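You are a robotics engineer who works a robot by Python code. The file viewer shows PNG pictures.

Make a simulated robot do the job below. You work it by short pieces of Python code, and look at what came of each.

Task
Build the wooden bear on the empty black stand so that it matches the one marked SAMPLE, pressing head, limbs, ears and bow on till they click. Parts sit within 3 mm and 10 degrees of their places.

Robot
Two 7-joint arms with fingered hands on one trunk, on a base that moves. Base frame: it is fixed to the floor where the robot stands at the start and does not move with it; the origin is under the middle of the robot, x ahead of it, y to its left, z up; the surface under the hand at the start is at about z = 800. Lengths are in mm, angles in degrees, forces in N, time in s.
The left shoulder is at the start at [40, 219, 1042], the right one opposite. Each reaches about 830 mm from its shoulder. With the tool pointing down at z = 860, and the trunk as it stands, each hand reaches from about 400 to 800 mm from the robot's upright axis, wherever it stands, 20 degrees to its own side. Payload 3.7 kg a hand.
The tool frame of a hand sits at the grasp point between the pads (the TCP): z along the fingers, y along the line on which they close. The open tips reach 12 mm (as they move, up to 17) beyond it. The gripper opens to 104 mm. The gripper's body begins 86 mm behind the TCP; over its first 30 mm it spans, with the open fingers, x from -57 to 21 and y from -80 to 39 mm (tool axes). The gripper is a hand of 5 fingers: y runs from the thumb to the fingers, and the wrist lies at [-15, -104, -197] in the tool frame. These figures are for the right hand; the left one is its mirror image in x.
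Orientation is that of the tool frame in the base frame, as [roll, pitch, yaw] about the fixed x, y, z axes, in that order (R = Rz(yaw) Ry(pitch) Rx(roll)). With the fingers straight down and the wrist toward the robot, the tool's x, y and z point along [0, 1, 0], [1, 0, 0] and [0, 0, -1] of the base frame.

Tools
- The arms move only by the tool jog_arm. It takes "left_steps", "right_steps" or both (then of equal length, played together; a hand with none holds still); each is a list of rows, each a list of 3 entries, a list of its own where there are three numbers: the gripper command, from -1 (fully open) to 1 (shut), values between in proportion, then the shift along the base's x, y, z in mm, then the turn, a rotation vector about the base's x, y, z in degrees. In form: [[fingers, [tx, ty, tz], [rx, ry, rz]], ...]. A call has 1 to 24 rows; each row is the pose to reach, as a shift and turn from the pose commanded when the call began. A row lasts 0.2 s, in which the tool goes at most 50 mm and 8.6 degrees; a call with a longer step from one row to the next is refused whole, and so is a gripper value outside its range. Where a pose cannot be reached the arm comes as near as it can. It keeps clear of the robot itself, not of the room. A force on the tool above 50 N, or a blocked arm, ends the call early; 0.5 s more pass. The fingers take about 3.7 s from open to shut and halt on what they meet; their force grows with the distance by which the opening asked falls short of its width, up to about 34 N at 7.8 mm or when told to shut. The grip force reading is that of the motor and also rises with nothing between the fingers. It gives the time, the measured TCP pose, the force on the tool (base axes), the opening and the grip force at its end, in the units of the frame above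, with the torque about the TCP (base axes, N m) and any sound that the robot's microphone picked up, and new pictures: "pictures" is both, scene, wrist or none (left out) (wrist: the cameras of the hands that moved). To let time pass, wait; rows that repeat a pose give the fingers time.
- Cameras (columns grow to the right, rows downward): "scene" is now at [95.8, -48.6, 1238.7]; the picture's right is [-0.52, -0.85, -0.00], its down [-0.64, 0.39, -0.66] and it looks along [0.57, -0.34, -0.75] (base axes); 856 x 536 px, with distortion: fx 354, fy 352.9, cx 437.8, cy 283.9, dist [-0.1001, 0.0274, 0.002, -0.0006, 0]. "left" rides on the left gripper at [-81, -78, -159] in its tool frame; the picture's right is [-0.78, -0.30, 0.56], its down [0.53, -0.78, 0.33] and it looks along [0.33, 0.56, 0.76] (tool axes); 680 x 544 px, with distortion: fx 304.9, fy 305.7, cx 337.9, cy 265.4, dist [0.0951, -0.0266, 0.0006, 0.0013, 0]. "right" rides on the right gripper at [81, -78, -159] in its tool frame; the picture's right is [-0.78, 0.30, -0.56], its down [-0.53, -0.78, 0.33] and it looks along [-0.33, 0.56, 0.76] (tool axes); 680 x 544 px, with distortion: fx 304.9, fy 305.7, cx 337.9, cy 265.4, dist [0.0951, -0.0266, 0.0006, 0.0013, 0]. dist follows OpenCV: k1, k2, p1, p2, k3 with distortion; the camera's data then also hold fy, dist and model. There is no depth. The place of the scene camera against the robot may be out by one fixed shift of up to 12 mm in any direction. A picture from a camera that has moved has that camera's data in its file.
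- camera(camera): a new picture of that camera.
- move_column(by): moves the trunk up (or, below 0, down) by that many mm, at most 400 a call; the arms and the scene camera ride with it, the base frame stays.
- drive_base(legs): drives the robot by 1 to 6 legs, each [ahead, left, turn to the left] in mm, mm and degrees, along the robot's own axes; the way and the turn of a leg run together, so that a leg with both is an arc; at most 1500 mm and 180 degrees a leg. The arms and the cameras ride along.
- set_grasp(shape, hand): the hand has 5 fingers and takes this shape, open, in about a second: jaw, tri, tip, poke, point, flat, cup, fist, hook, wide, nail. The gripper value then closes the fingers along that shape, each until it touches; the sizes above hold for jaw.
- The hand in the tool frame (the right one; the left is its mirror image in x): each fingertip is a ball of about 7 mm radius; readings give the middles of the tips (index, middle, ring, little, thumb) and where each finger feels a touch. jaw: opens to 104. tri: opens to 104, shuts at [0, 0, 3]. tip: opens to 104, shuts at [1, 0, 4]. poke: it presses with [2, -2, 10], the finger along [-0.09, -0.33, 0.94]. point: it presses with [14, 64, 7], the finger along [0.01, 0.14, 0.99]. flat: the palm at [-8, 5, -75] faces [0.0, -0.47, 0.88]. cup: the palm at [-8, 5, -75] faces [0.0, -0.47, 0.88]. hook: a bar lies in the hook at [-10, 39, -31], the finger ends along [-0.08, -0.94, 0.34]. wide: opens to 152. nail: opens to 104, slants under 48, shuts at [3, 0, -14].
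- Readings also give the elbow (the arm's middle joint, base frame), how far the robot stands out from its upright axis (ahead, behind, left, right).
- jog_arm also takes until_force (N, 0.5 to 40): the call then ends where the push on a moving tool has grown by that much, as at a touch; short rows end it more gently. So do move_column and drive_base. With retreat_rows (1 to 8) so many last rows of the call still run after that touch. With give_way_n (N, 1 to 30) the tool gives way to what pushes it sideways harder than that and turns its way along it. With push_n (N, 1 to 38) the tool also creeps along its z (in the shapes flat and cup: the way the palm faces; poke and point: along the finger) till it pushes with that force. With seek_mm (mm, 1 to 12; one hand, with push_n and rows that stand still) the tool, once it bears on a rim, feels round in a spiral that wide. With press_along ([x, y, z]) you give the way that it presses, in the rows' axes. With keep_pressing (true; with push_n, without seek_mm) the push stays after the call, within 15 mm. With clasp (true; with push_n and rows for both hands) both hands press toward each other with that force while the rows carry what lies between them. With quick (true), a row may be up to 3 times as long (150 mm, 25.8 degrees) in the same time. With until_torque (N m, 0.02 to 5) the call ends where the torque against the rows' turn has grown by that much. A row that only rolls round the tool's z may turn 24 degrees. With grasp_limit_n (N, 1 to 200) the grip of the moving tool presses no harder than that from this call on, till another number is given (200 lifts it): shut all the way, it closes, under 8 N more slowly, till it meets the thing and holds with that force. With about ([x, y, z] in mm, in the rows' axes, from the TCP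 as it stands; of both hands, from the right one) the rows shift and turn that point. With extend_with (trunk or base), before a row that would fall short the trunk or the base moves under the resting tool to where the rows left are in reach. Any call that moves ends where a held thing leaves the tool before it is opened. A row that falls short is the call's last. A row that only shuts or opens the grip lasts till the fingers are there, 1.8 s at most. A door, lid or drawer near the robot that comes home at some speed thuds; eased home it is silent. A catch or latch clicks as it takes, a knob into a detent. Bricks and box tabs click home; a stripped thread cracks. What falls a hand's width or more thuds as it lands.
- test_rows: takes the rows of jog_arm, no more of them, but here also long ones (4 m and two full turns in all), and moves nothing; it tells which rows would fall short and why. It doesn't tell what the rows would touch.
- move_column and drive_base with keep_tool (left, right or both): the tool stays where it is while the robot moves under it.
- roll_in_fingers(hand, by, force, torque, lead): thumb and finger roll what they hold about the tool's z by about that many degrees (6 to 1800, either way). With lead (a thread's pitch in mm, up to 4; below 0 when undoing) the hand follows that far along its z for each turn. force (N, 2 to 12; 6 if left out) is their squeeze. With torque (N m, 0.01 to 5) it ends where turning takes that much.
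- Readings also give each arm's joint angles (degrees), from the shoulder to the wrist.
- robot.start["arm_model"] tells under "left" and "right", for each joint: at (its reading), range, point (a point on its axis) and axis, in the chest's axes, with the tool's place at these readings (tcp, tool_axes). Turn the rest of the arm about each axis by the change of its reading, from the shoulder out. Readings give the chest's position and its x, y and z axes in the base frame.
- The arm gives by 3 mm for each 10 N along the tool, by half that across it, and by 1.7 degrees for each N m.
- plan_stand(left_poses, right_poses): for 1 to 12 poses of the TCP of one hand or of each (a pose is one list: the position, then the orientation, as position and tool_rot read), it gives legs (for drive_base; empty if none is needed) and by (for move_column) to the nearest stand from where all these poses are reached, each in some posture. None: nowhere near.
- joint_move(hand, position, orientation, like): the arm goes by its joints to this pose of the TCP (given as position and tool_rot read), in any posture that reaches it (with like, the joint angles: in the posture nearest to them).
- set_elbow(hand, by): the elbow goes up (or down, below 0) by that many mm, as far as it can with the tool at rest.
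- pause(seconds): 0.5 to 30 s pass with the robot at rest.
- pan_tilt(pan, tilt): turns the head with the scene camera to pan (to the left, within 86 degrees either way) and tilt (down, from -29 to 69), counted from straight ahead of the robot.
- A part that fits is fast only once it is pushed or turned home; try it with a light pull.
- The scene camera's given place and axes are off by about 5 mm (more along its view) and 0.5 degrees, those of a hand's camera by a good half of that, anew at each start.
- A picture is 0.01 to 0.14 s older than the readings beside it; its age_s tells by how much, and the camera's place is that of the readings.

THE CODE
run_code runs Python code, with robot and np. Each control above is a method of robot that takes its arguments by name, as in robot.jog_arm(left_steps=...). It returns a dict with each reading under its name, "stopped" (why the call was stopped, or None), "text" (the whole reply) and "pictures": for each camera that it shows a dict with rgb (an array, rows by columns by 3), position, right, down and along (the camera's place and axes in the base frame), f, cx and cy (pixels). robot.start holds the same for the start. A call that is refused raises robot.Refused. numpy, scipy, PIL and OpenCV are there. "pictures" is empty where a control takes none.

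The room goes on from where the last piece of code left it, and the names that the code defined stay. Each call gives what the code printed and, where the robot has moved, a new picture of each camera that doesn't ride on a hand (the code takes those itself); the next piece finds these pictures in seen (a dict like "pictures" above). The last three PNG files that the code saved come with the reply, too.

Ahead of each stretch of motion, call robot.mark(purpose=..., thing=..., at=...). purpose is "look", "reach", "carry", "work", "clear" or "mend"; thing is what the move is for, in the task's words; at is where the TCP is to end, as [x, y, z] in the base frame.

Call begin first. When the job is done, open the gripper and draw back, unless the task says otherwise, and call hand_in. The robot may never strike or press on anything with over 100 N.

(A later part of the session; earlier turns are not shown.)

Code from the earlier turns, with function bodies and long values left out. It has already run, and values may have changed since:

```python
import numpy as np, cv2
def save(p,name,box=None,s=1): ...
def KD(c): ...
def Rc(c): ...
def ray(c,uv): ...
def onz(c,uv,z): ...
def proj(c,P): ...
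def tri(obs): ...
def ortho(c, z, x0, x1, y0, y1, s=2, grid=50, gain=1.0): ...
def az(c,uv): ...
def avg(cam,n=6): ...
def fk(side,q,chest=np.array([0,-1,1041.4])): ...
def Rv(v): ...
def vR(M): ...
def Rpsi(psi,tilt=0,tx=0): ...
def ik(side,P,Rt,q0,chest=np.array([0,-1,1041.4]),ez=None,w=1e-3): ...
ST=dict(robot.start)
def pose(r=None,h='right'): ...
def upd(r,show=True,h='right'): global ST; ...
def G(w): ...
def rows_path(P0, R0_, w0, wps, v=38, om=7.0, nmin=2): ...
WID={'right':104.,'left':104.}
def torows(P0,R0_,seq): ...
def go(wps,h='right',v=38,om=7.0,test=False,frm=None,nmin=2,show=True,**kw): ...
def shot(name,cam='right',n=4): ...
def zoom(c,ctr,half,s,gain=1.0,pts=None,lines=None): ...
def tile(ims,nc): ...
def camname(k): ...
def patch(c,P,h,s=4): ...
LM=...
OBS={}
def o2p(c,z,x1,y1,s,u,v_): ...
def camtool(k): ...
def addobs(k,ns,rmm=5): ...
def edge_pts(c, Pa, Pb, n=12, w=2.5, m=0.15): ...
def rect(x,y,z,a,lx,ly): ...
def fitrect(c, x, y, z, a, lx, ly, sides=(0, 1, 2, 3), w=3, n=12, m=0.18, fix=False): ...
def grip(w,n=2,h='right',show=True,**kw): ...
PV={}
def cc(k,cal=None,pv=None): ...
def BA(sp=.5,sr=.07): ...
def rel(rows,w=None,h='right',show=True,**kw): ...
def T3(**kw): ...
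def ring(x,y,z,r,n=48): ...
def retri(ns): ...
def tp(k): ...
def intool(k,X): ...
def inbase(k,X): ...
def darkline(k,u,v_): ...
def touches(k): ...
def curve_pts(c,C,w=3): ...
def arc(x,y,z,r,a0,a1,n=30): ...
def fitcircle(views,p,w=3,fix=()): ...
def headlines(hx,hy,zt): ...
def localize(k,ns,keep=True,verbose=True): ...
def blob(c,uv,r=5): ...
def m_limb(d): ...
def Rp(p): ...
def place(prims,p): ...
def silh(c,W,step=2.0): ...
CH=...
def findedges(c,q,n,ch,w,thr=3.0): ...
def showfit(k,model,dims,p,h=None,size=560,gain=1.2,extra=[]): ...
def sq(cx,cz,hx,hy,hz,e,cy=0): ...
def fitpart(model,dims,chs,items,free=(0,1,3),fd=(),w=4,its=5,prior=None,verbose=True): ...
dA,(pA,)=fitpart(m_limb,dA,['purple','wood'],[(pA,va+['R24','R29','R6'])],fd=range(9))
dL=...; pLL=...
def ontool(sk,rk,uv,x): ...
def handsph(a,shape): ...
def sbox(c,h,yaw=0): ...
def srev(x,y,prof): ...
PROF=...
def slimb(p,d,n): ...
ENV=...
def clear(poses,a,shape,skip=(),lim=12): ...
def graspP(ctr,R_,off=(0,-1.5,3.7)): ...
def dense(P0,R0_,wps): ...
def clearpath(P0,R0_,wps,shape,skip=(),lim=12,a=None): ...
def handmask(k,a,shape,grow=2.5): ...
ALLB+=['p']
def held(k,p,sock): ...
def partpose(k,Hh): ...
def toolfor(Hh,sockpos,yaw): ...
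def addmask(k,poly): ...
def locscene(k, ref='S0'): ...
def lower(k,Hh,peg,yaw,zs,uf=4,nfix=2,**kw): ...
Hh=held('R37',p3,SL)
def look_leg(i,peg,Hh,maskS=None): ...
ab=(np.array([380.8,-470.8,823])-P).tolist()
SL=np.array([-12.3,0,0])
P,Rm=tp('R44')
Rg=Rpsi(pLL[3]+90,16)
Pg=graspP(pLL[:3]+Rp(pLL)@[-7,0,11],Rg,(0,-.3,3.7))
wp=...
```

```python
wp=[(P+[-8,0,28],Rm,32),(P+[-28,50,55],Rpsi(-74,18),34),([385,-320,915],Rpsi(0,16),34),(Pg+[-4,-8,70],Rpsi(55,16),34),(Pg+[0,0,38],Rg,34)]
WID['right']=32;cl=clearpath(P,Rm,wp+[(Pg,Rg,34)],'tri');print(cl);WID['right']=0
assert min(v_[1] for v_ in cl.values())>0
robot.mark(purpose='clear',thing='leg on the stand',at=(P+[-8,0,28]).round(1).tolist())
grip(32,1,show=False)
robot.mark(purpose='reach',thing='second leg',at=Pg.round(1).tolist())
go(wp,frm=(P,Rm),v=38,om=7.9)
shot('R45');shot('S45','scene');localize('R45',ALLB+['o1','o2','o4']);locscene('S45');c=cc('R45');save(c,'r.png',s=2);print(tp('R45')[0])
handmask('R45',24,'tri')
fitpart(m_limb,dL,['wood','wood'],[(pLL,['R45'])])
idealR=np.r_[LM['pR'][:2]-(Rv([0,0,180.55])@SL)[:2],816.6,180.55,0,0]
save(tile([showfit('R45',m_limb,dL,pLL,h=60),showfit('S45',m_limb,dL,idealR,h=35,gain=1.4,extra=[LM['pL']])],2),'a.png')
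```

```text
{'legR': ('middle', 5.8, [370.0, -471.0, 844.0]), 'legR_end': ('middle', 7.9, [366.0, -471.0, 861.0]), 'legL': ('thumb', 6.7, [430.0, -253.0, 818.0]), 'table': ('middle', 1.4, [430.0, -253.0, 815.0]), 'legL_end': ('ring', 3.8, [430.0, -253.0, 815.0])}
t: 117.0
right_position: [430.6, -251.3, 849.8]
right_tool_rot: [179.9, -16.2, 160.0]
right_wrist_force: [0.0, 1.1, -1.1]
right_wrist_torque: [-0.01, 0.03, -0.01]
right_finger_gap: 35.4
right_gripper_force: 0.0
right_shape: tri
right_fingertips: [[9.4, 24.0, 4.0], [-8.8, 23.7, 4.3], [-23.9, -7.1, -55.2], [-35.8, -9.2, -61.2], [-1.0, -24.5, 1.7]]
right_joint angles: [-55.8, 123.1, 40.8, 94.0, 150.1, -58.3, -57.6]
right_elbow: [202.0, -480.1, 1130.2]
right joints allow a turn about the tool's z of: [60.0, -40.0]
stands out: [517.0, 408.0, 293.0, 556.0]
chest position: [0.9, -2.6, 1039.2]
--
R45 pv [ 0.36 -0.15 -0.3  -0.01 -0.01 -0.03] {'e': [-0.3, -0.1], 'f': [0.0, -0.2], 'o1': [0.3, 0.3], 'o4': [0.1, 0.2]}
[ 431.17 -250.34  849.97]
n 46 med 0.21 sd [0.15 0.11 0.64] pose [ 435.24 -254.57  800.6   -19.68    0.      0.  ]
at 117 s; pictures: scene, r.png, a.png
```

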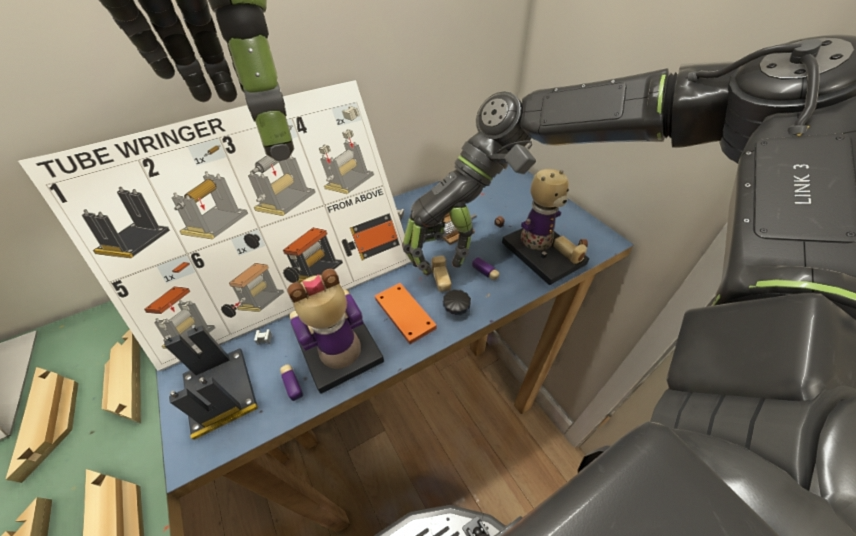

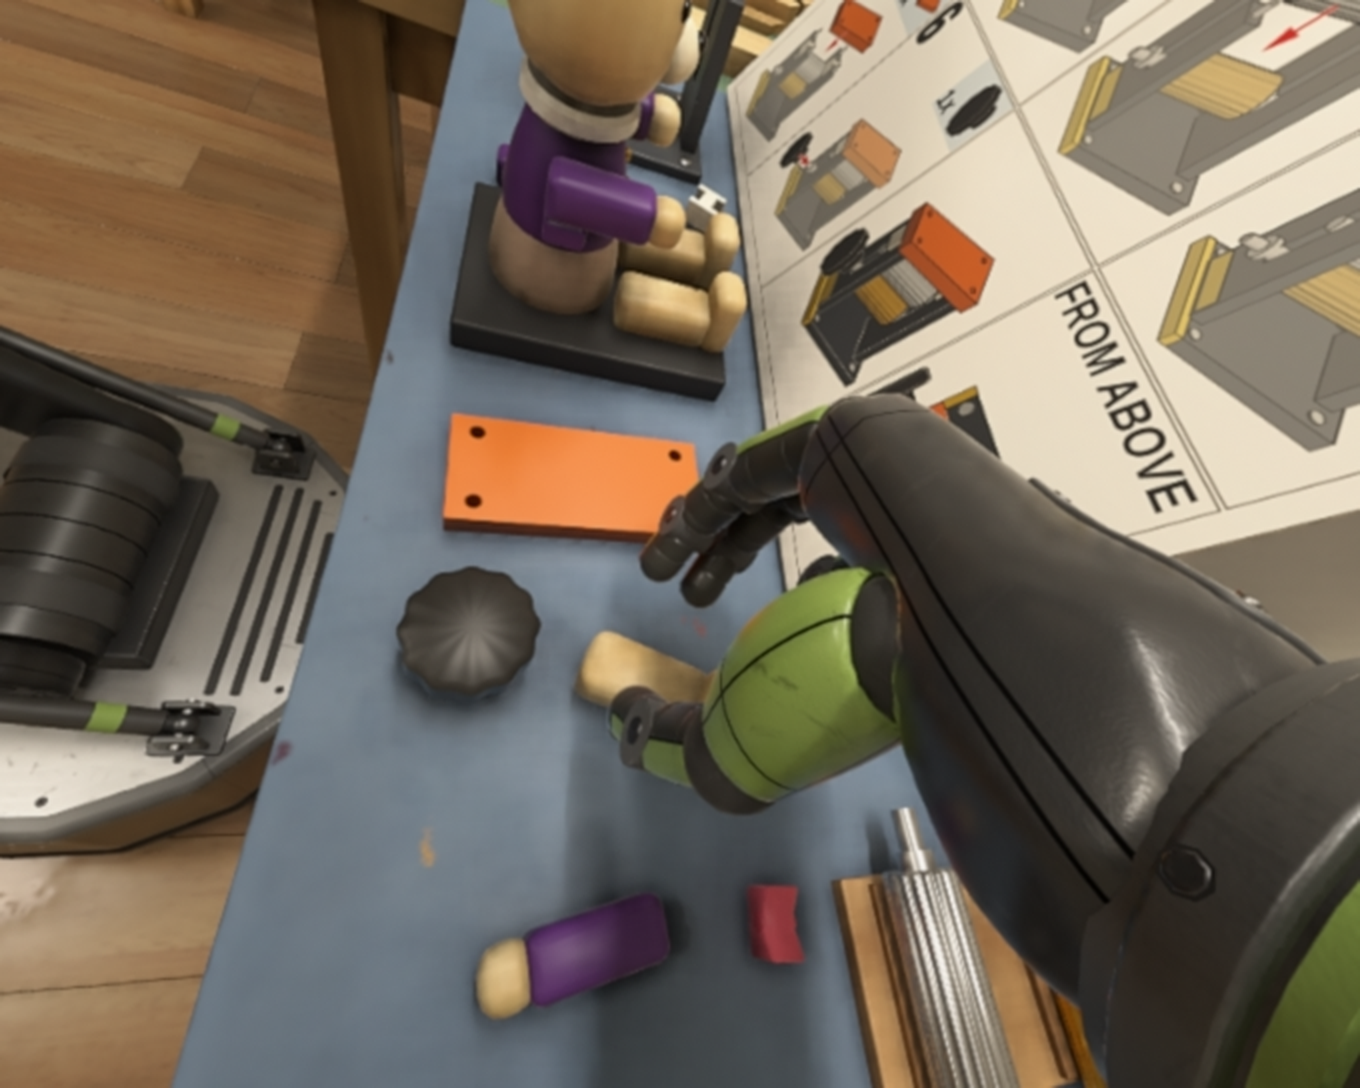

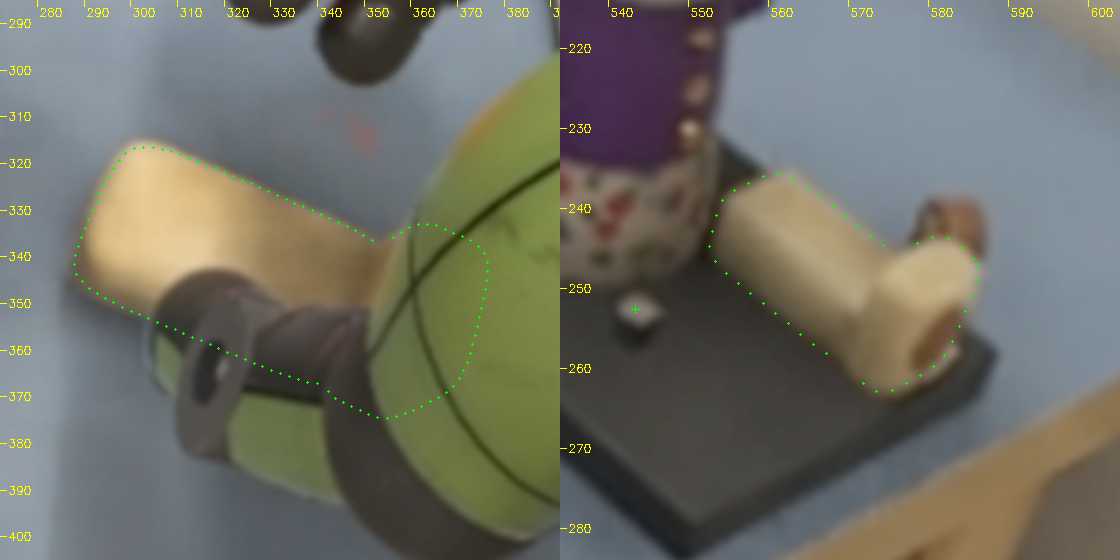

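```python
P,Rm=tp('R45');pLL[:2]=[435.3,-254.6]
Pg=graspP(pLL[:3]+Rp(pLL)@[-7,0,11],Rm,(0,-.3,3.7))
go([(Pg+[0,0,.4],Rm,32)],v=16,frm=(P,Rm),show=False)
OO=['o1','o2','o3','o4']
shot('R46');localize('R46',ALLB+OO);print(ST['right_wrist_force'],ST.get('right_touch'),tp('R46')[0])
grip(0,1,grasp_limit_n=22)
shot('R47');shot('S47','scene');locscene('S47');localize('R47',ALLB+OO);print(tp('R47')[0],touches('R47'))
handmask('R46',22,'tri');handmask('R47',15,'tri')
fitpart(m_limb,dL,['wood',None],[(pLL,['R46'])])
_,(ph,)=fitpart(m_limb,dL,['wood',None],[(pLL,['R47'])])
save(tile([showfit('R46',m_limb,dL,pLL,h=70),showfit('R47',m_limb,dL,ph,h=70),showfit('S47',m_limb,dL,ph,h=35)],3),'a.png')
for k in('R45','R46'):
    print(k,fitrect(cc(k),413.5,-58.7,816.6,-.55,126.5,95,sides=(0,2),w=2.5,n=60,m=.02))
    _,(sl,)=fitpart(m_limb,dL,['wood','wood'],[([443,-80,816.6,-.5,0,0],[k])],free=(0,1),w=3)
    _,(sa,)=fitpart(m_limb,dA,['purple','wood'],[([403,-92.5,867.5,-.5,0,0],[k])],free=(0,2),w=3)
c=cc('R45');ln=[ring(389.8,-58.8,z,r) for r,z in PROF[:-1]]
save(tile([showfit('R45',m_limb,dA,[403,-92.5,867.5,-.5,0,0],h=50,size=800,gain=1.6),zoom(c,[395,-60,870],80,5,1.5,lines=ln)],2),'b.png')
```

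```text
R46 pv [-0.79 -0.47 -0.11 -0.01  0.03 -0.05] {'e': [-0.4, -0.3], 'o1': [-0.0, 0.1], 'o2': [1.7, 1.5], 'o3': [-0.1, 0.1], 'o4': [-0.1, -0.3]}
[0.1, -1.1, -0.1] None [ 431.03 -255.36  815.3 ]
t: 119.7
right_position: [429.6, -257.4, 814.9]
right_tool_rot: [179.9, -16.1, 159.8]
right_wrist_force: [-0.1, -0.2, -0.5]
right_mean force: [0.01, -0.14, 0.13]
right_wrist_torque: [-0.03, -0.02, 0.02]
right_finger_gap: 14.7
right_gripper_force: 22.2
right_shape: tri
right_fingertips: [[8.9, 12.7, 4.0], [-7.8, 14.3, 4.5], [-25.2, -6.6, -61.5], [-35.6, -6.9, -67.1], [-0.1, -17.3, 3.2]]
right_touch: [[8.8, 9.1, 3.6], [-10.3, 9.9, 3.8], -, -, [0.0, -12.6, 3.4]]
right_joint angles: [-60.7, 122.9, 40.9, 93.2, 149.8, -55.4, -61.0]
right_elbow: [208.0, -476.9, 1115.4]
right joints allow a turn about the tool's z of: [50.0, -30.0]
stands out: [517.0, 408.0, 293.0, 556.0]
chest position: [1.0, -2.6, 1039.2]
--
R47 pv [-0.69 -0.41 -0.25 -0.01  0.02 -0.04] {'e': [-0.4, -0.3], 'o1': [0.0, -0.1], 'o2': [0.8, 1.5], 'o3': [-0.0, -0.1], 'o4': [-0.2, 0.1]}
[ 430.96 -255.1   815.13] [[425.2, -243.3, 814.1], [442.7, -248.8, 808.6], None, None, [425.7, -266.6, 811.8]]
n 58 med 0.19 sd [0.14 0.09 0.53] pose [ 435.35 -254.86  800.6   -19.64    0.      0.  ]
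n 26 med 0.48 sd [0.21 0.24 0.97] pose [ 435.41 -256.31  800.6   -28.29    0.      0.  ]
R45 (array([413.51, -58.7 ,  -0.34, 125.77,  95.  ]), 0.15)
n 131 med 0.17 sd [0.1  0.12] pose [442.77 -79.69 816.6   -0.5    0.     0.  ]
n 80 med 0.35 sd [0.14 0.1 ] pose [401.98 -92.5  868.66  -0.5    0.     0.  ]
R46 (array([414.21, -58.71,  -0.54, 126.13,  95.  ]), 0.09)
n 133 med 0.2 sd [0.09 0.13] pose [443.19 -79.91 816.6   -0.5    0.     0.  ]
n 87 med 0.34 sd [0.09 0.07] pose [402.3  -92.5  868.51  -0.5    0.     0.  ]
at 120 s; pictures: scene, a.png, b.png
```

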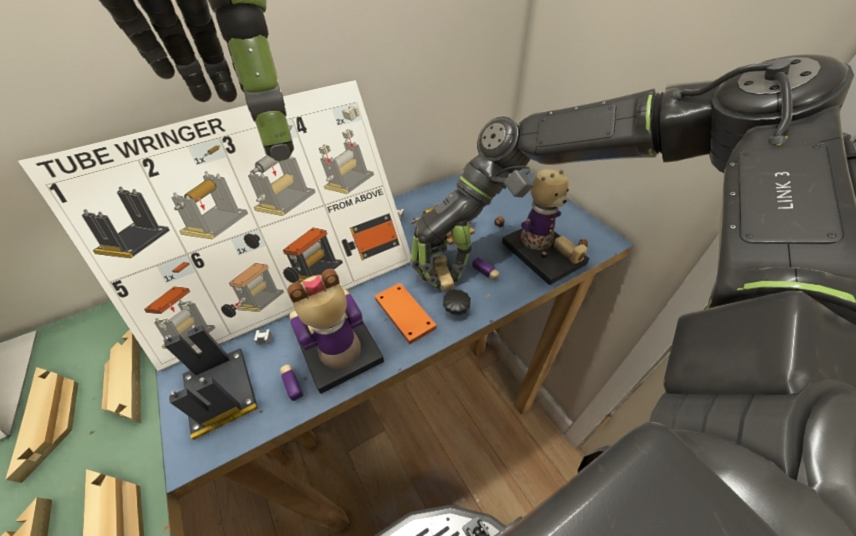

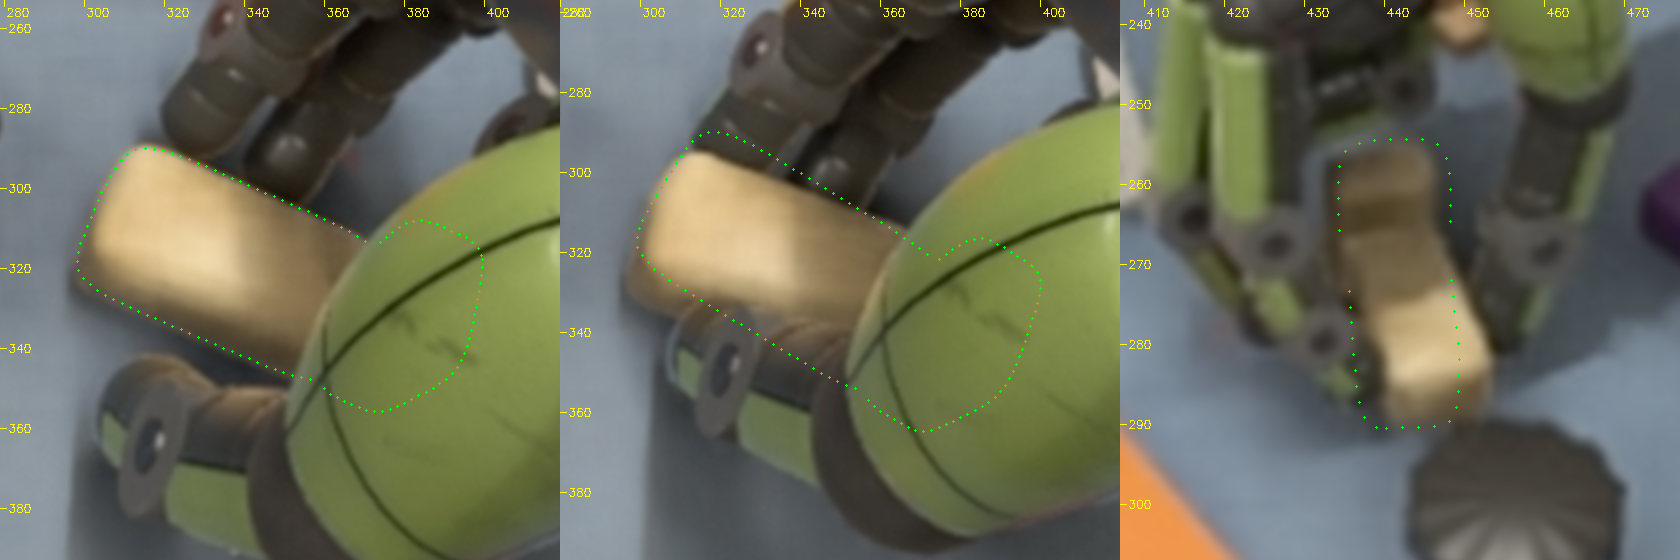

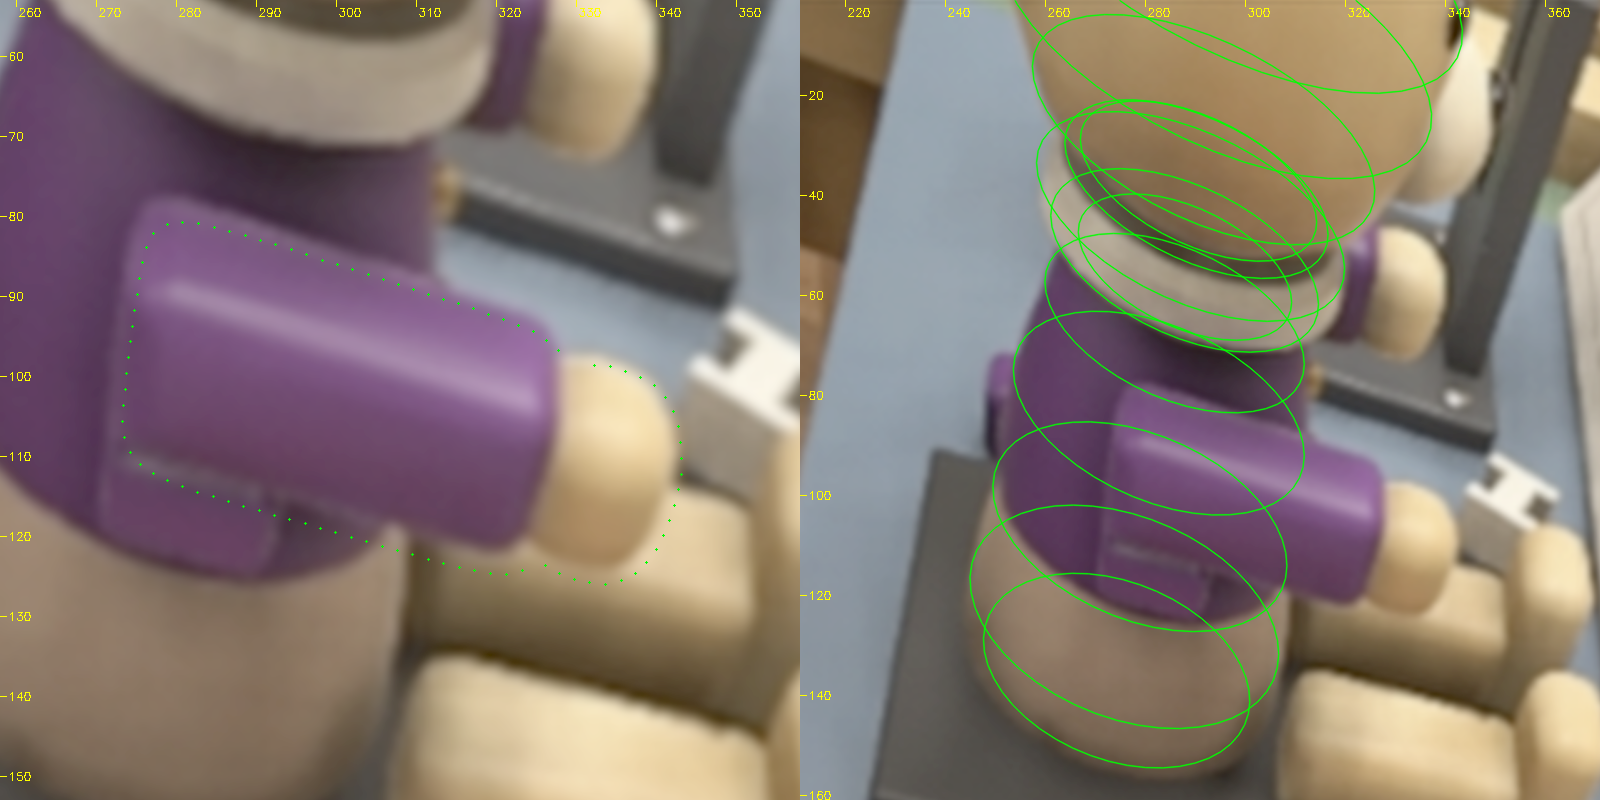

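```python
for key in [x for x in OBS if x[1]=='o2' and x[0] in('R46','R47')]: del OBS[key]
CH['woodn']=lambda I:(I[...,0]-I[...,2])*np.sqrt(300/(I.sum(-1)+20))
p0=pLL.copy();p0[:2]+=[-.7,-2]
_,(ph,)=fitpart(m_limb,dL,['woodn','woodn'],[(p0,['R47','S47'])],w=2.6)
save(tile([showfit('R47',m_limb,dL,ph,h=70),showfit('S47',m_limb,dL,ph,h=35)],2),'b.png')
assert abs(ph[3]+19)<4
Hh=held('R47',ph,SL);P,Rm=tp('R47')
tgt,Rt=toolfor(Hh,LM['pL']+[0,0,7],180.55);print(tgt)
for n in('legL','legL_end'): ENV.pop(n)
wp=[(P+[0,0,35],Rm,0),(P+[-12,-20,65],Rpsi(48,16),0),([385,-335,895],Rpsi(-10,16),0),([366,-400,875],Rpsi(-75,17),0),(tgt,Rt,0)]
cl=clearpath(P,Rm,wp+[(tgt-[0,0,15.5],Rt,0)],'tri',a=15);print(cl)
go(wp+[(tgt-[0,0,15.5],Rt,0)],test=True,frm=(P,Rm))
```

```text
n 104 med 0.41 sd [0.14 0.12 0.49] pose [ 434.76 -257.31  800.6   -19.13    0.      0.  ]
[ 372.43 -429.74  846.62]
{'table': ('middle', 5.7, [431.0, -255.0, 819.0]), 'muzzle': ('index', 0.9, [367.0, -406.0, 872.0]), 'bear': ('index', 5.0, [372.0, -430.0, 831.0]), 'legR_end': ('middle', -1.4, [372.0, -430.0, 831.0]), 'legR': ('middle', -0.6, [372.0, -430.0, 831.0]), 'stand': ('middle', 1.4, [372.0, -430.0, 831.0])}
26 rows; every row is in reach
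right fingertips at the last pose, as now bent (base frame): [[381.0, -444.0, 831.0], [364.0, -445.0, 826.0], [330.0, -423.0, 884.0], [318.0, -423.0, 887.0], [372.0, -414.0, 830.0]]
at 120 s; pictures: scene, b.png
```

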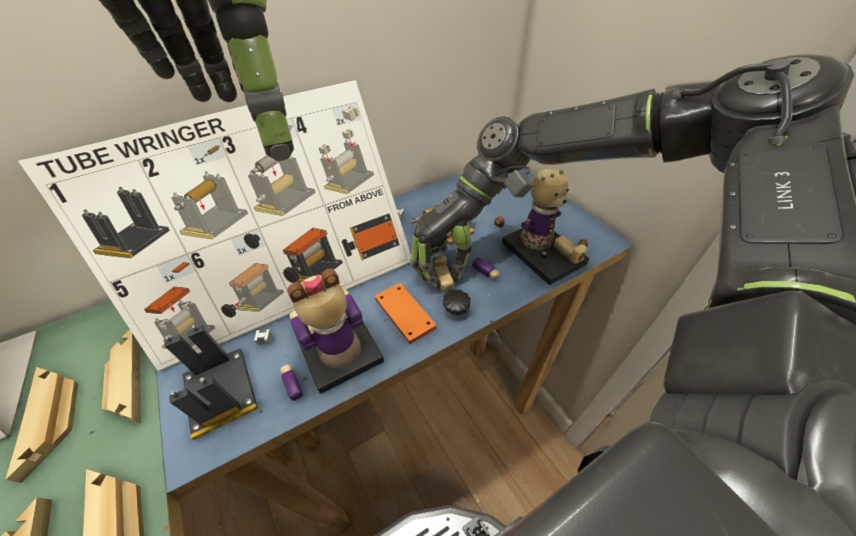

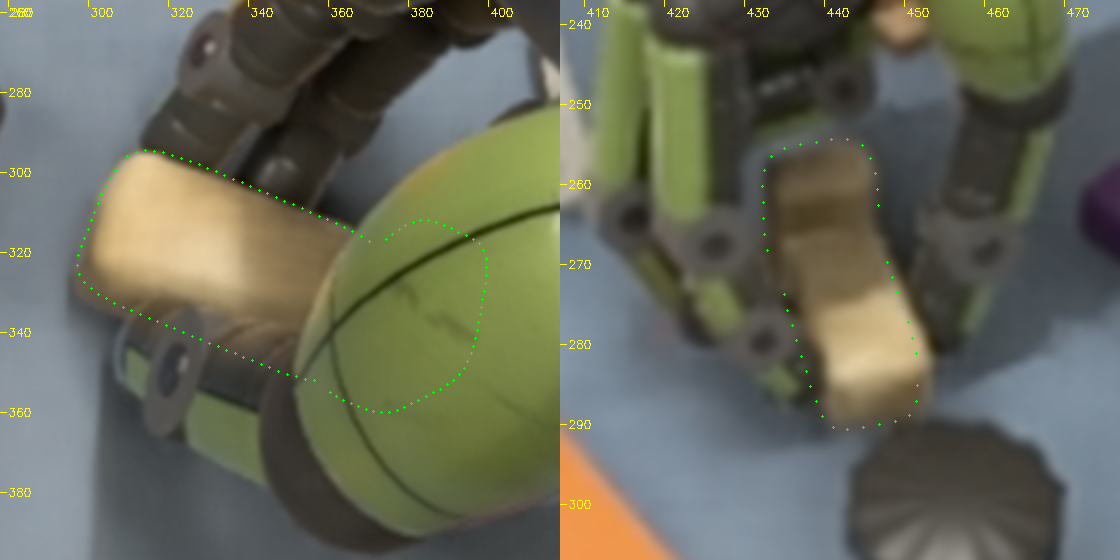

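```python
wp=[(P+[0,0,35],Rm,0),(P+[-12,-20,62],Rpsi(48,16),0),([378,-332,885],Rpsi(-10,16),0),([360,-395,866],Rpsi(-75,17),0),(tgt,Rt,0)]
cl=clearpath(P,Rm,wp,'tri',a=15);print(cl);assert min(v_[1] for v_ in cl.values())>1
robot.mark(purpose='carry',thing='second leg onto the left peg of the stand',at=(tgt-[0,0,15.5]).round(1).tolist())
go(wp,v=34,om=7.9,frm=(P,Rm))
shot('R48');shot('S48','scene');localize('R48',ALLB+['aL']);locscene('S48');handmask('R48',15,'tri')
pp=partpose('R48',Hh);print(pp,'socket',inbase('R48',Hh['s']),'peg',LM['pL'])
save(cc('R48'),'r.png',s=2)
save(tile([showfit('R48',m_limb,dL,pp,h=55,size=700,gain=1.5),showfit('S48',m_limb,dL,pp,h=35,size=700,gain=1.7,extra=[LM['pL']])],2),'a.png')
```

```text
{'table': ('middle', 5.7, [431.0, -255.0, 819.0]), 'muzzle': ('index', 5.8, [372.0, -430.0, 847.0]), 'bear': ('index', 7.3, [372.0, -430.0, 847.0]), 'legR_end': ('middle', 5.0, [372.0, -430.0, 847.0]), 'legR': ('middle', 7.9, [372.0, -430.0, 847.0])}
t: 124.8
right_position: [369.3, -431.7, 846.9]
right_tool_rot: [180.0, -16.0, -0.5]
right_wrist_force: [0.6, 0.8, -0.6]
right_wrist_torque: [0.01, 0.0, -0.01]
right_finger_gap: 14.3
right_gripper_force: 22.1
right_shape: tri
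right_fingertips: [[9.0, 14.2, 3.3], [-8.4, 14.1, 4.6], [-25.7, -4.8, -65.2], [-37.1, -6.4, -69.9], [0.9, -17.3, 3.2]]
right_touch: [[8.9, 10.3, 4.2], [-7.7, 9.7, 3.6], -, -, [1.8, -12.3, 3.6]]
right_joint angles: [-21.9, 113.5, 9.6, 132.8, 62.9, -87.4, 152.0]
right_elbow: [107.3, -511.8, 1150.4]
right joints allow a turn about the tool's z of: [30.0, -360.0]
stands out: [431.0, 409.0, 293.0, 590.0]
chest position: [-0.2, -1.9, 1039.7]
--
R48 pv [ 0.98 -0.04  0.83 -0.02  0.    0.02] {'c': [-0.0, -0.2], 'd': [0.4, 0.0], 'j': [0.6, 0.2], 'l': [0.2, -0.1], 'm': [-0.4, 0.1], 'aL': [-0.9, -0.1]}
[ 364.39 -430.2   831.72 -179.41   -0.28   -0.04] socket [ 376.69 -430.07  831.66] peg [ 380.42 -428.83  825.09]
at 125 s; pictures: scene, r.png, a.png
```

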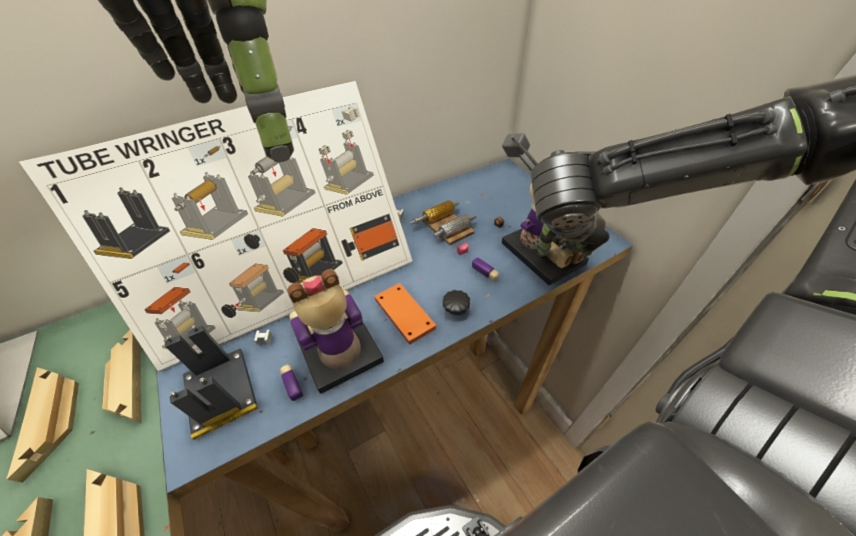

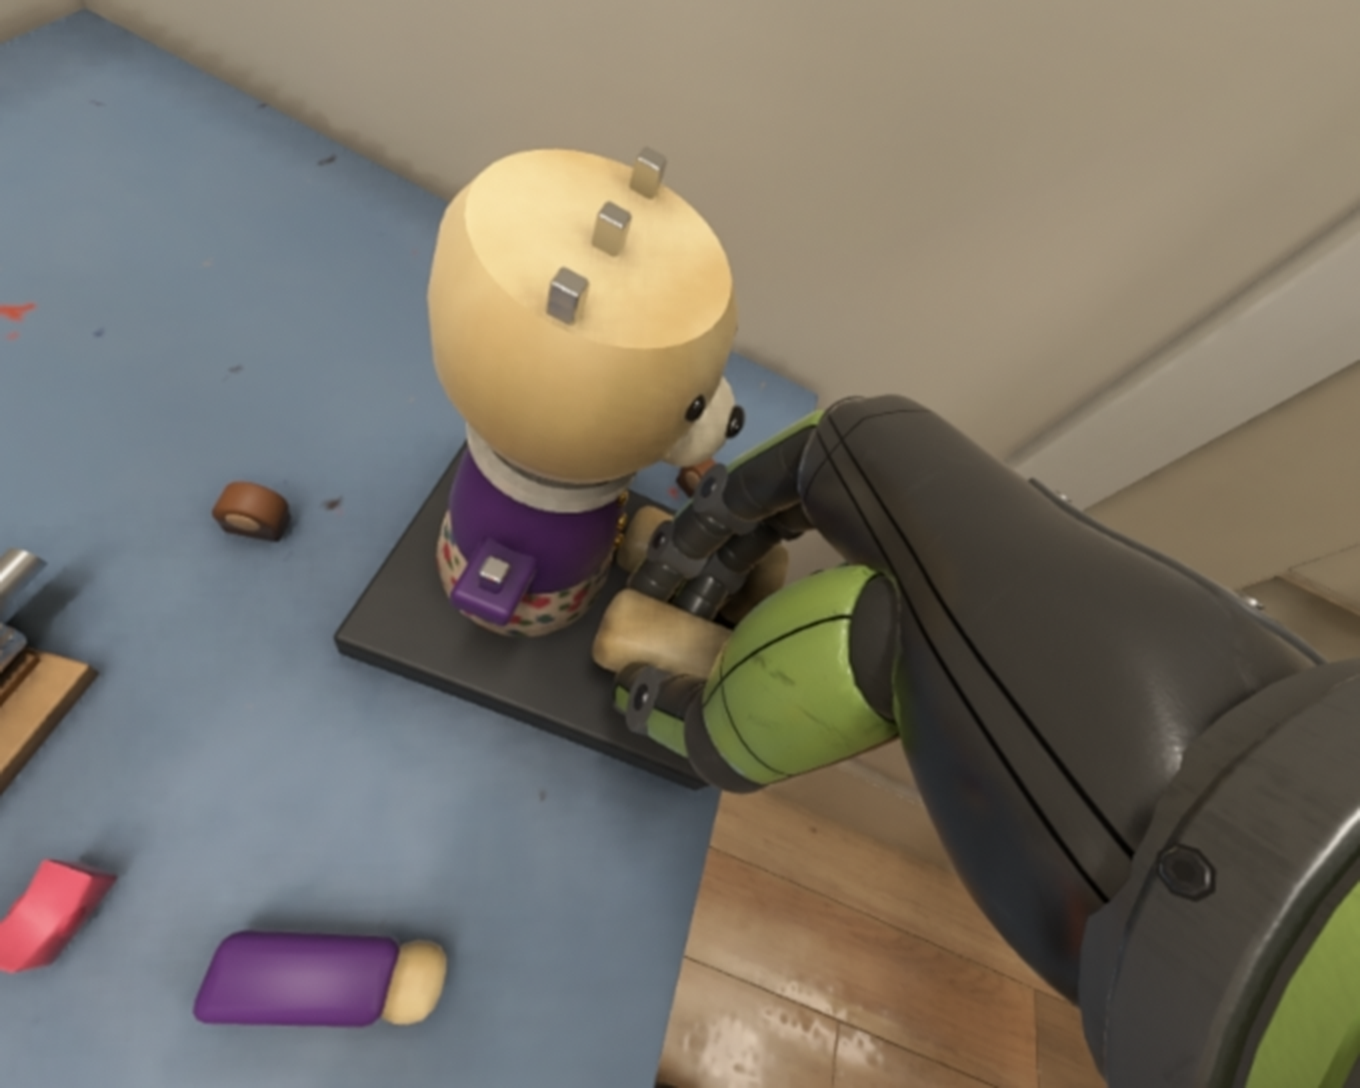

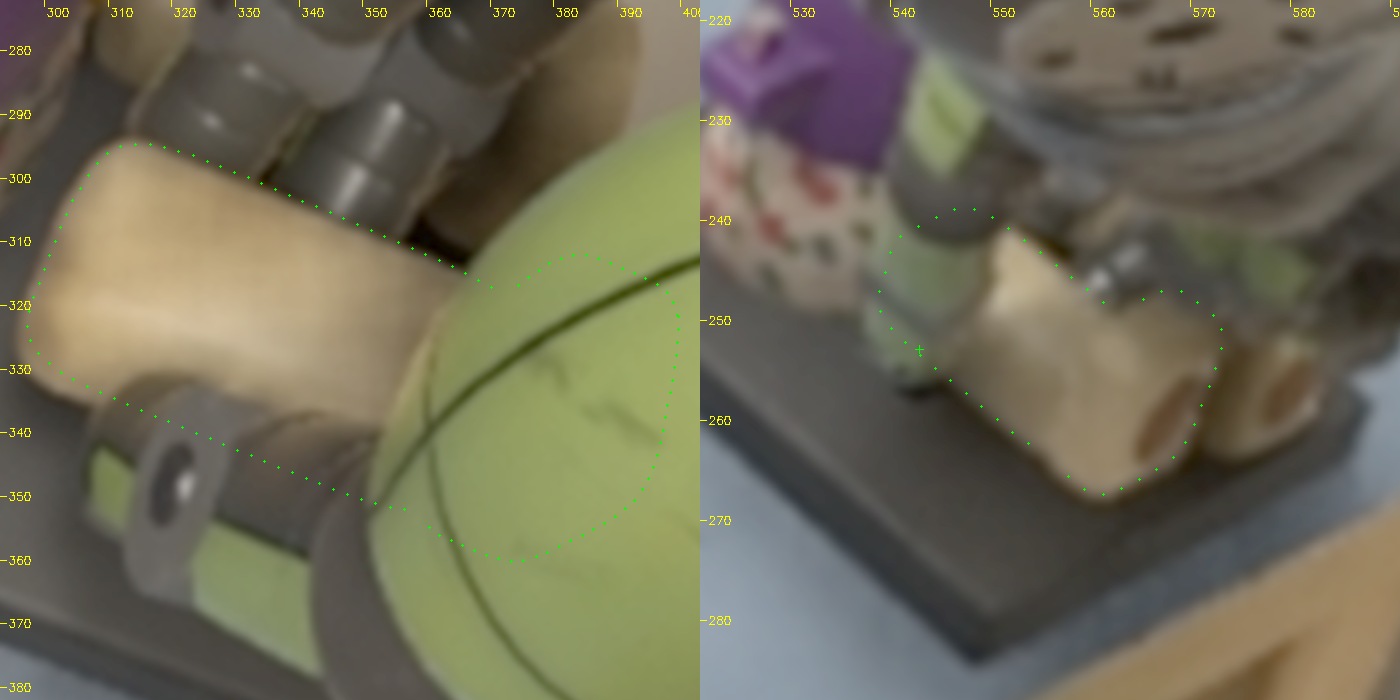

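```python
CH['woodc']=lambda I:(I[...,0]-I[...,2])*300/(I.sum(-1)+20)
def stand_obs(k,sides):
    c=cc(k);p_,e=fitrect(c,397.3,-449.3,816.6,.6,126.5,95,sides=sides,w=3,n=60,m=.02,fix=True);return p_,e
for k in('R43','R44','R48'): print(k,stand_obs(k,(0,3)))
for k in('R43','R44'):
    handmask(k,15 if k=='R43' else 10,'tri',4);addmask(k,[(314,280),(360,280),(360,302),(333,303),(314,299)] if k=='R43' else [(280,280),(365,280),(365,318),(314,314),(312,304),(280,304)])
handmask('R48',16,'tri',4)
addmask('S48',[(530,220),(556,220),(551,242),(550,251),(544,259),(530,258)]);addmask('S48',[(556,230),(590,230),(590,270),(570,266),(570,252),(560,250),(556,242)])
for ch in('wood','woodn','woodc'):
    print(ch)
    for k in('R43','R44'):
        _,(q,)=fitpart(m_limb,dL,[ch,None],[(idealR,[k])],free=(0,1),w=3,verbose=False);print('  ',k,(LM['pR']-q[:3])@Rp(q))
    _,(q,)=fitpart(m_limb,dL,[ch,None],[(pp,['R48'])],free=(0,1,3),w=3,verbose=False,prior=np.ones(6)*[9,9,9,.3,1,1]);print('   R48',q,(LM['pL']-q[:3])@Rp(q))
    _,(q,)=fitpart(m_limb,dL,[ch,ch],[(pp,['R48','S48'])],free=range(6),w=3,verbose=False,prior=np.array([3,3,1,3,5,5]));print('   both',q,(LM['pL']-q[:3])@Rp(q))
def chroma(k):
    c=cc(k);I=CH['woodc'](c['rgb'].astype(float));c['rgb']=np.repeat(np.clip(I*3.2,0,255).astype(np.uint8)[...,None],3,2);return c
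ims=[]
for k,q in(('R43',idealR),('R44',idealR),('R48',pp)):
    c=chroma(k);ims.append(zoom(c,(322,316),35,8,lines=[np.concatenate([x[3] for x in silh(c,place(m_limb(dL),q)[:1],1)])]))
for k,q in(('R43',idealR),('R44',idealR),('R48',pp)):
    c=cc(k);ims.append(zoom(c,(322,316),35,8,1.8,lines=[np.concatenate([x[3] for x in silh(c,place(m_limb(dL),q)[:1],1)])]))
save(tile(ims,3),'a.png')
```

```text
R43 (array([ 397.31, -448.23,    0.61,  126.5 ,   95.  ]), 0.04)
R44 (array([ 396.49, -448.69,    0.53,  126.5 ,   95.  ]), 0.04)
R48 (array([ 396.65, -450.17,    0.4 ,  126.5 ,   95.  ]), 0.0)
wood
   R43 [-12.33  -0.34   8.78]
   R44 [-13.13   0.33   8.78]
   R48 [ 364.87 -429.49  831.72 -179.38   -0.28   -0.04] [-15.59  -0.48  -6.55]
   both [ 364.79 -429.48  831.74 -178.66   -0.44   -0.43] [-15.69  -0.24  -6.53]
woodn
   R43 [-11.95  -1.03   8.78]
   R44 [-12.9    0.69   8.78]
   R48 [ 365.28 -430.38  831.72 -179.39   -0.28   -0.04] [-15.19  -1.39  -6.55]
   both [ 365.13 -430.05  831.96 -179.07   -1.91   -0.77] [-15.53  -0.89  -6.36]
woodc
   R43 [-11.31  -1.63   8.78]
   R44 [-12.06   1.09   8.78]
   R48 [ 365.84 -430.84  831.72 -179.37   -0.28   -0.04] [-14.63  -1.85  -6.55]
   both [ 365.57 -430.1   832.38 -179.32   -2.6    -1.9 ] [-15.18  -0.87  -6.64]
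at 125 s; pictures: a.png
```

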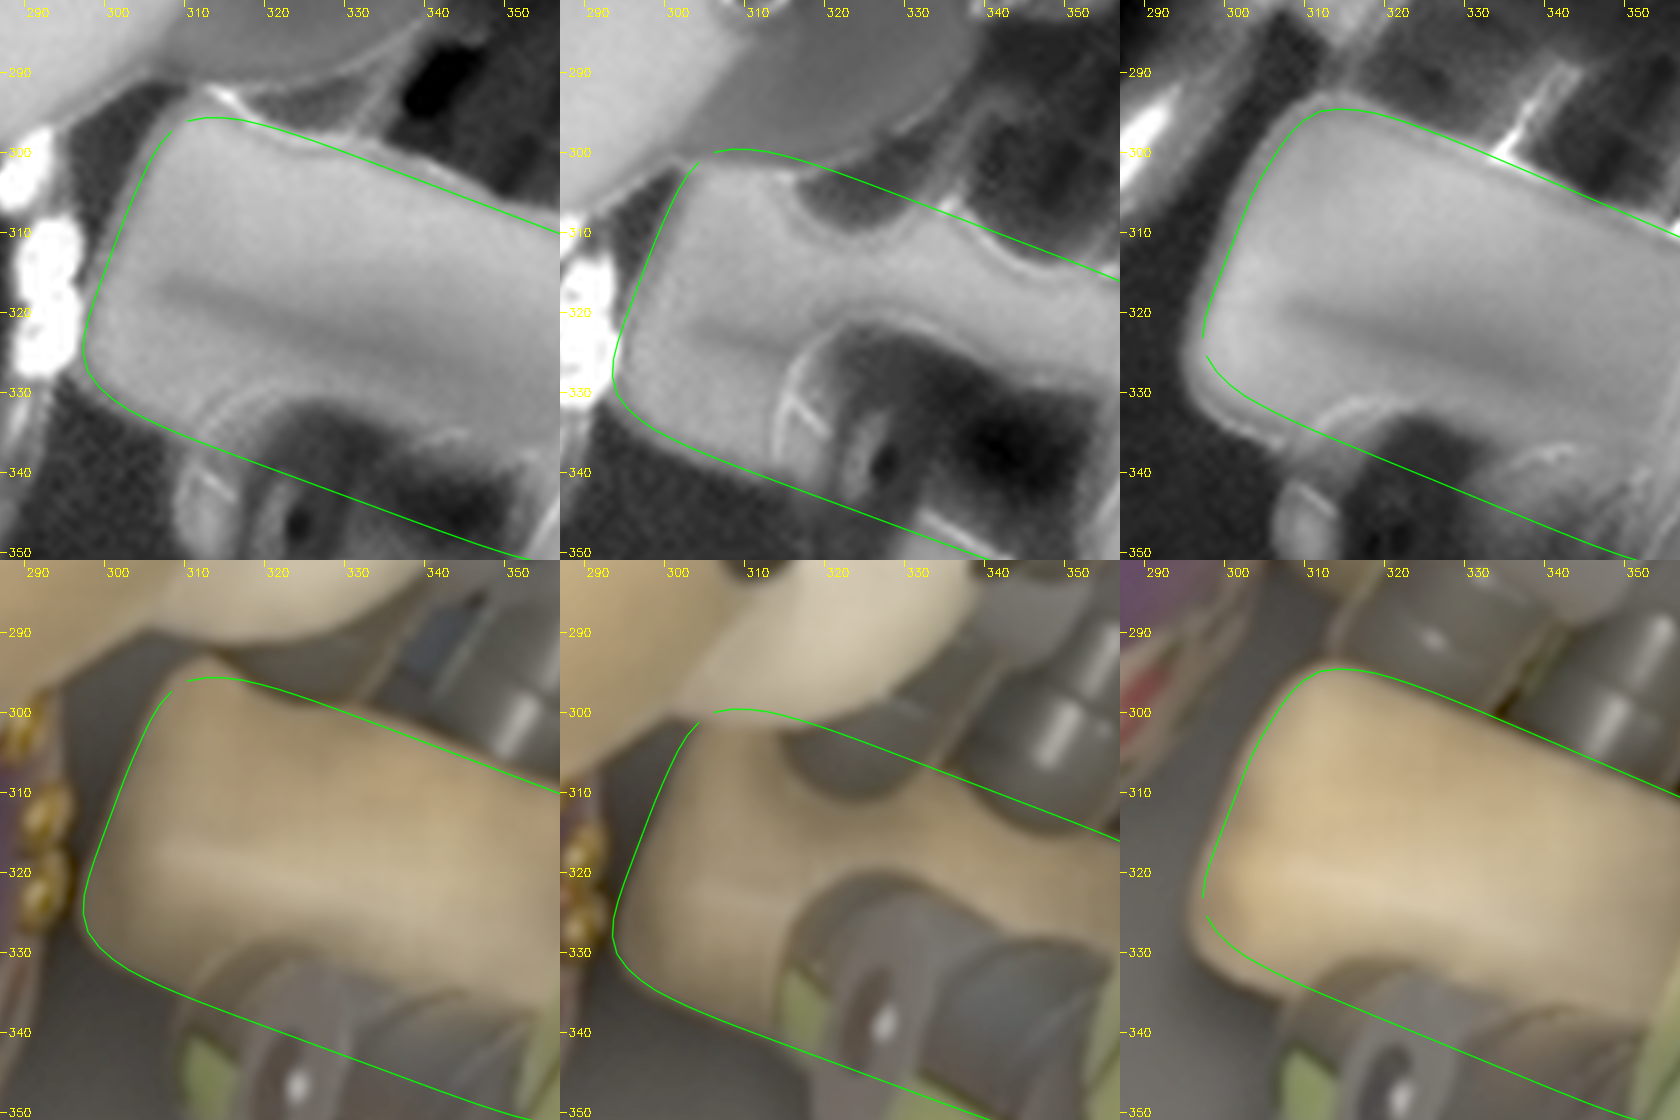

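```python
def localize2(k,ns,ex=None):
    # table marks first, then tie x (and y) to the stand's own edges
    localize(k,ns,verbose=False);p_,e=stand_obs(k,(0,3));print(k,'pv',PV[k],'stand',p_[:3],e,[n for (kk,n) in OBS if kk==k]);return p_
OBS.pop(('R48','aL'),None);localize2('R48',ALLB)
rel([[1.5,.3,-2],[2.6,.5,-4]],show=False)
shot('R49');shot('S49','scene');st=localize2('R49',ALLB);locscene('S49');handmask('R49',16,'tri',4)
for k in('R48','R49'):
    pp=partpose(k,Hh);_,(q,)=fitpart(m_limb,dL,['wood',None],[(pp,[k])],free=(0,1),w=3,verbose=False);print(k,q,(LM['pL']-q[:3])@Rp(q))
print(ST['right_wrist_force'],ST['right_touch'])
```

```text
R48 pv [ 0.6  -0.06  0.98 -0.01 -0.03  0.05] stand [ 396.46 -450.19    0.42] 0.0 ['c', 'd', 'j', 'l', 'm']
R49 pv [ 0.89 -0.09 -0.32  0.01 -0.01  0.03] stand [ 396.46 -450.2     0.44] 0.01 ['c', 'd', 'j', 'l', 'm']
R48 [ 364.61 -429.5   831.83 -179.38   -0.25   -0.05] [-15.84  -0.49  -6.67]
R49 [ 367.11 -428.23  828.66 -179.36   -0.29   -0.05] [-13.32   0.75  -3.5 ]
[-0.2, 0.0, -0.2] [[9.3, 10.5, 3.5], [-7.8, 10.0, 4.3], None, None, [1.0, -12.1, 3.4]]
at 125 s; pictures: scene
```

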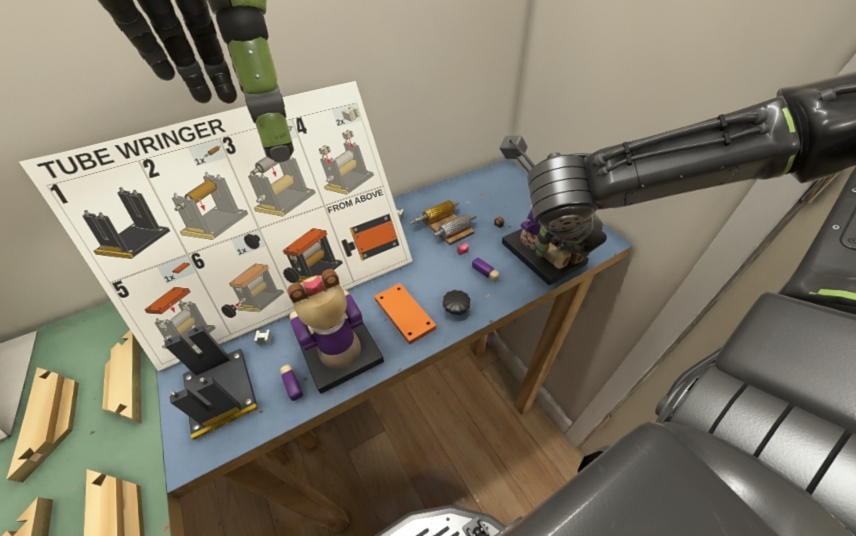

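```python
rel([[.15,-.55,-z] for z in (1,2.5,4,5.5,7,8.5,10,11.5)],until_force=4)
shot('R50');shot('S50','scene');st=localize2('R50',ALLB);locscene('S50');handmask('R50',16,'tri',4)
for k in('R50',):
    pp=partpose(k,Hh);_,(q,)=fitpart(m_limb,dL,['wood',None],[(pp,[k])],free=(0,1),w=3,verbose=False);print(k,q,(LM['pL']-q[:3])@Rp(q))
```

```text
t: 127.3
right_position: [373.1, -431.8, 838.6]
right_tool_rot: [179.9, -16.0, -0.5]
right_wrist_force: [-0.5, -0.9, 1.3]
right_wrist_torque: [-0.05, -0.01, -0.03]
right_finger_gap: 14.3
right_gripper_force: 22.0
right_shape: tri
right_fingertips: [[9.0, 14.2, 3.3], [-8.4, 15.2, 4.6], [-25.7, -4.8, -65.2], [-37.1, -6.4, -69.9], [-0.5, -16.4, 3.1]]
right_touch: [[8.4, 9.8, 3.6], [-8.1, 10.3, 3.6], -, -, [0.8, -11.5, 3.0]]
right_joint angles: [-25.3, 114.3, 10.7, 132.2, 61.8, -86.3, 153.7]
right_elbow: [114.6, -508.6, 1151.2]
right joints allow a turn about the tool's z of: [30.0, -360.0]
stands out: [431.0, 408.0, 293.0, 588.0]
chest position: [-0.1, -1.9, 1039.7]
stopped in row 7 (right hand): the force on the tool changed by as much as was asked; the commanded pose now lies on the row's line, as far along as the tool got
--
STOPPED stopped in row 7 (right hand): the force on the tool changed by as much as was asked; the commanded pose now lies on the row's line, as far along as the tool got
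R50 pv [ 1.01  0.51 -0.34  0.02 -0.01  0.03] stand [ 396.38 -450.23    0.41] 0.0 ['c', 'd', 'j', 'l', 'm']
R50 [ 367.43 -429.13  822.61 -179.39   -0.21    0.04] [-12.98  -0.16   2.53]
at 127 s; pictures: scene
```

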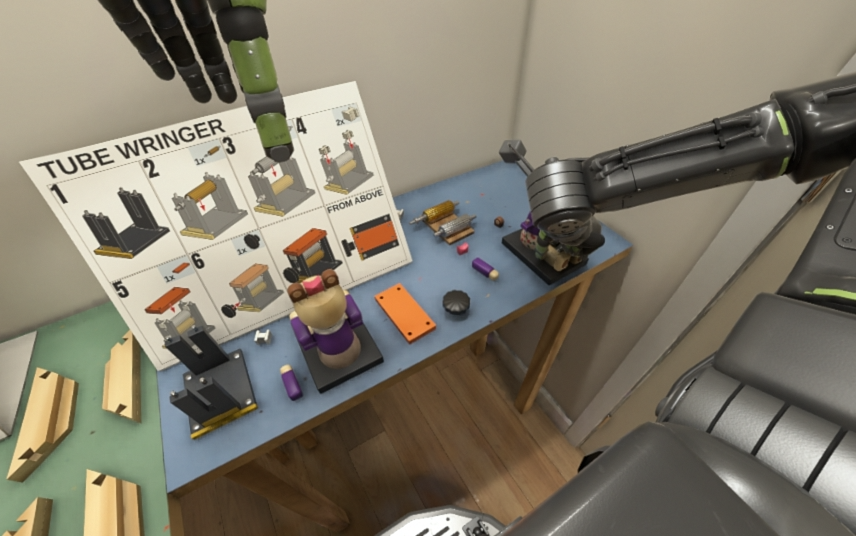

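```python
robot.mark(purpose='work',thing='second leg, pressed on its peg till it clicks',at=[373,-431,831])
r=rel([[0,0,0]]*6,push_n=16,press_along=[0,0,-1])
shot('R51');st=localize2('R51',ALLB);print(partpose('R51',Hh))
if 'snap' in r['text']:
    robot.mark(purpose='work',thing='second leg, light pull to check the fit',at=[373,-431,834])
    rel([[0,0,z] for z in(2.5,4.5,6)])
    shot('R52');st=localize2('R52',ALLB);print(partpose('R52',Hh))
```

```text
t: 128.7
right_position: [372.3, -431.0, 834.5]
right_tool_rot: [178.8, -16.3, -0.3]
right_wrist_force: [-1.6, 1.0, 16.3]
right_mean force: [-2.3, 0.19, 11.68]
right_wrist_torque: [-0.51, 0.13, -0.09]
right_finger_gap: 14.7
right_gripper_force: 21.9
right_shape: tri
right_fingertips: [[9.0, 14.2, 3.3], [-8.3, 13.5, 3.2], [-25.7, -4.8, -65.2], [-37.1, -6.4, -69.9], [0.4, -17.7, 3.6]]
right_touch: [[8.6, 10.4, 4.5], [-8.7, 9.2, 3.3], -, -, [0.9, -11.5, 3.2]]
right_joint angles: [-27.3, 115.0, 11.2, 132.0, 60.7, -86.3, 155.0]
right_elbow: [120.5, -505.7, 1153.6]
right joints allow a turn about the tool's z of: [30.0, -360.0]
stands out: [429.0, 409.0, 294.0, 584.0]
chest position: [-1.0, 0.4, 1040.3]
--
R51 pv [ 0.54 -0.41 -0.13  0.   -0.    0.07] stand [ 396.46 -450.14    0.41] 0.01 ['c', 'd', 'j', 'l', 'm']
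[ 367.36 -429.62  820.4  -179.5    -0.01    1.14]
at 129 s; pictures: scene
```

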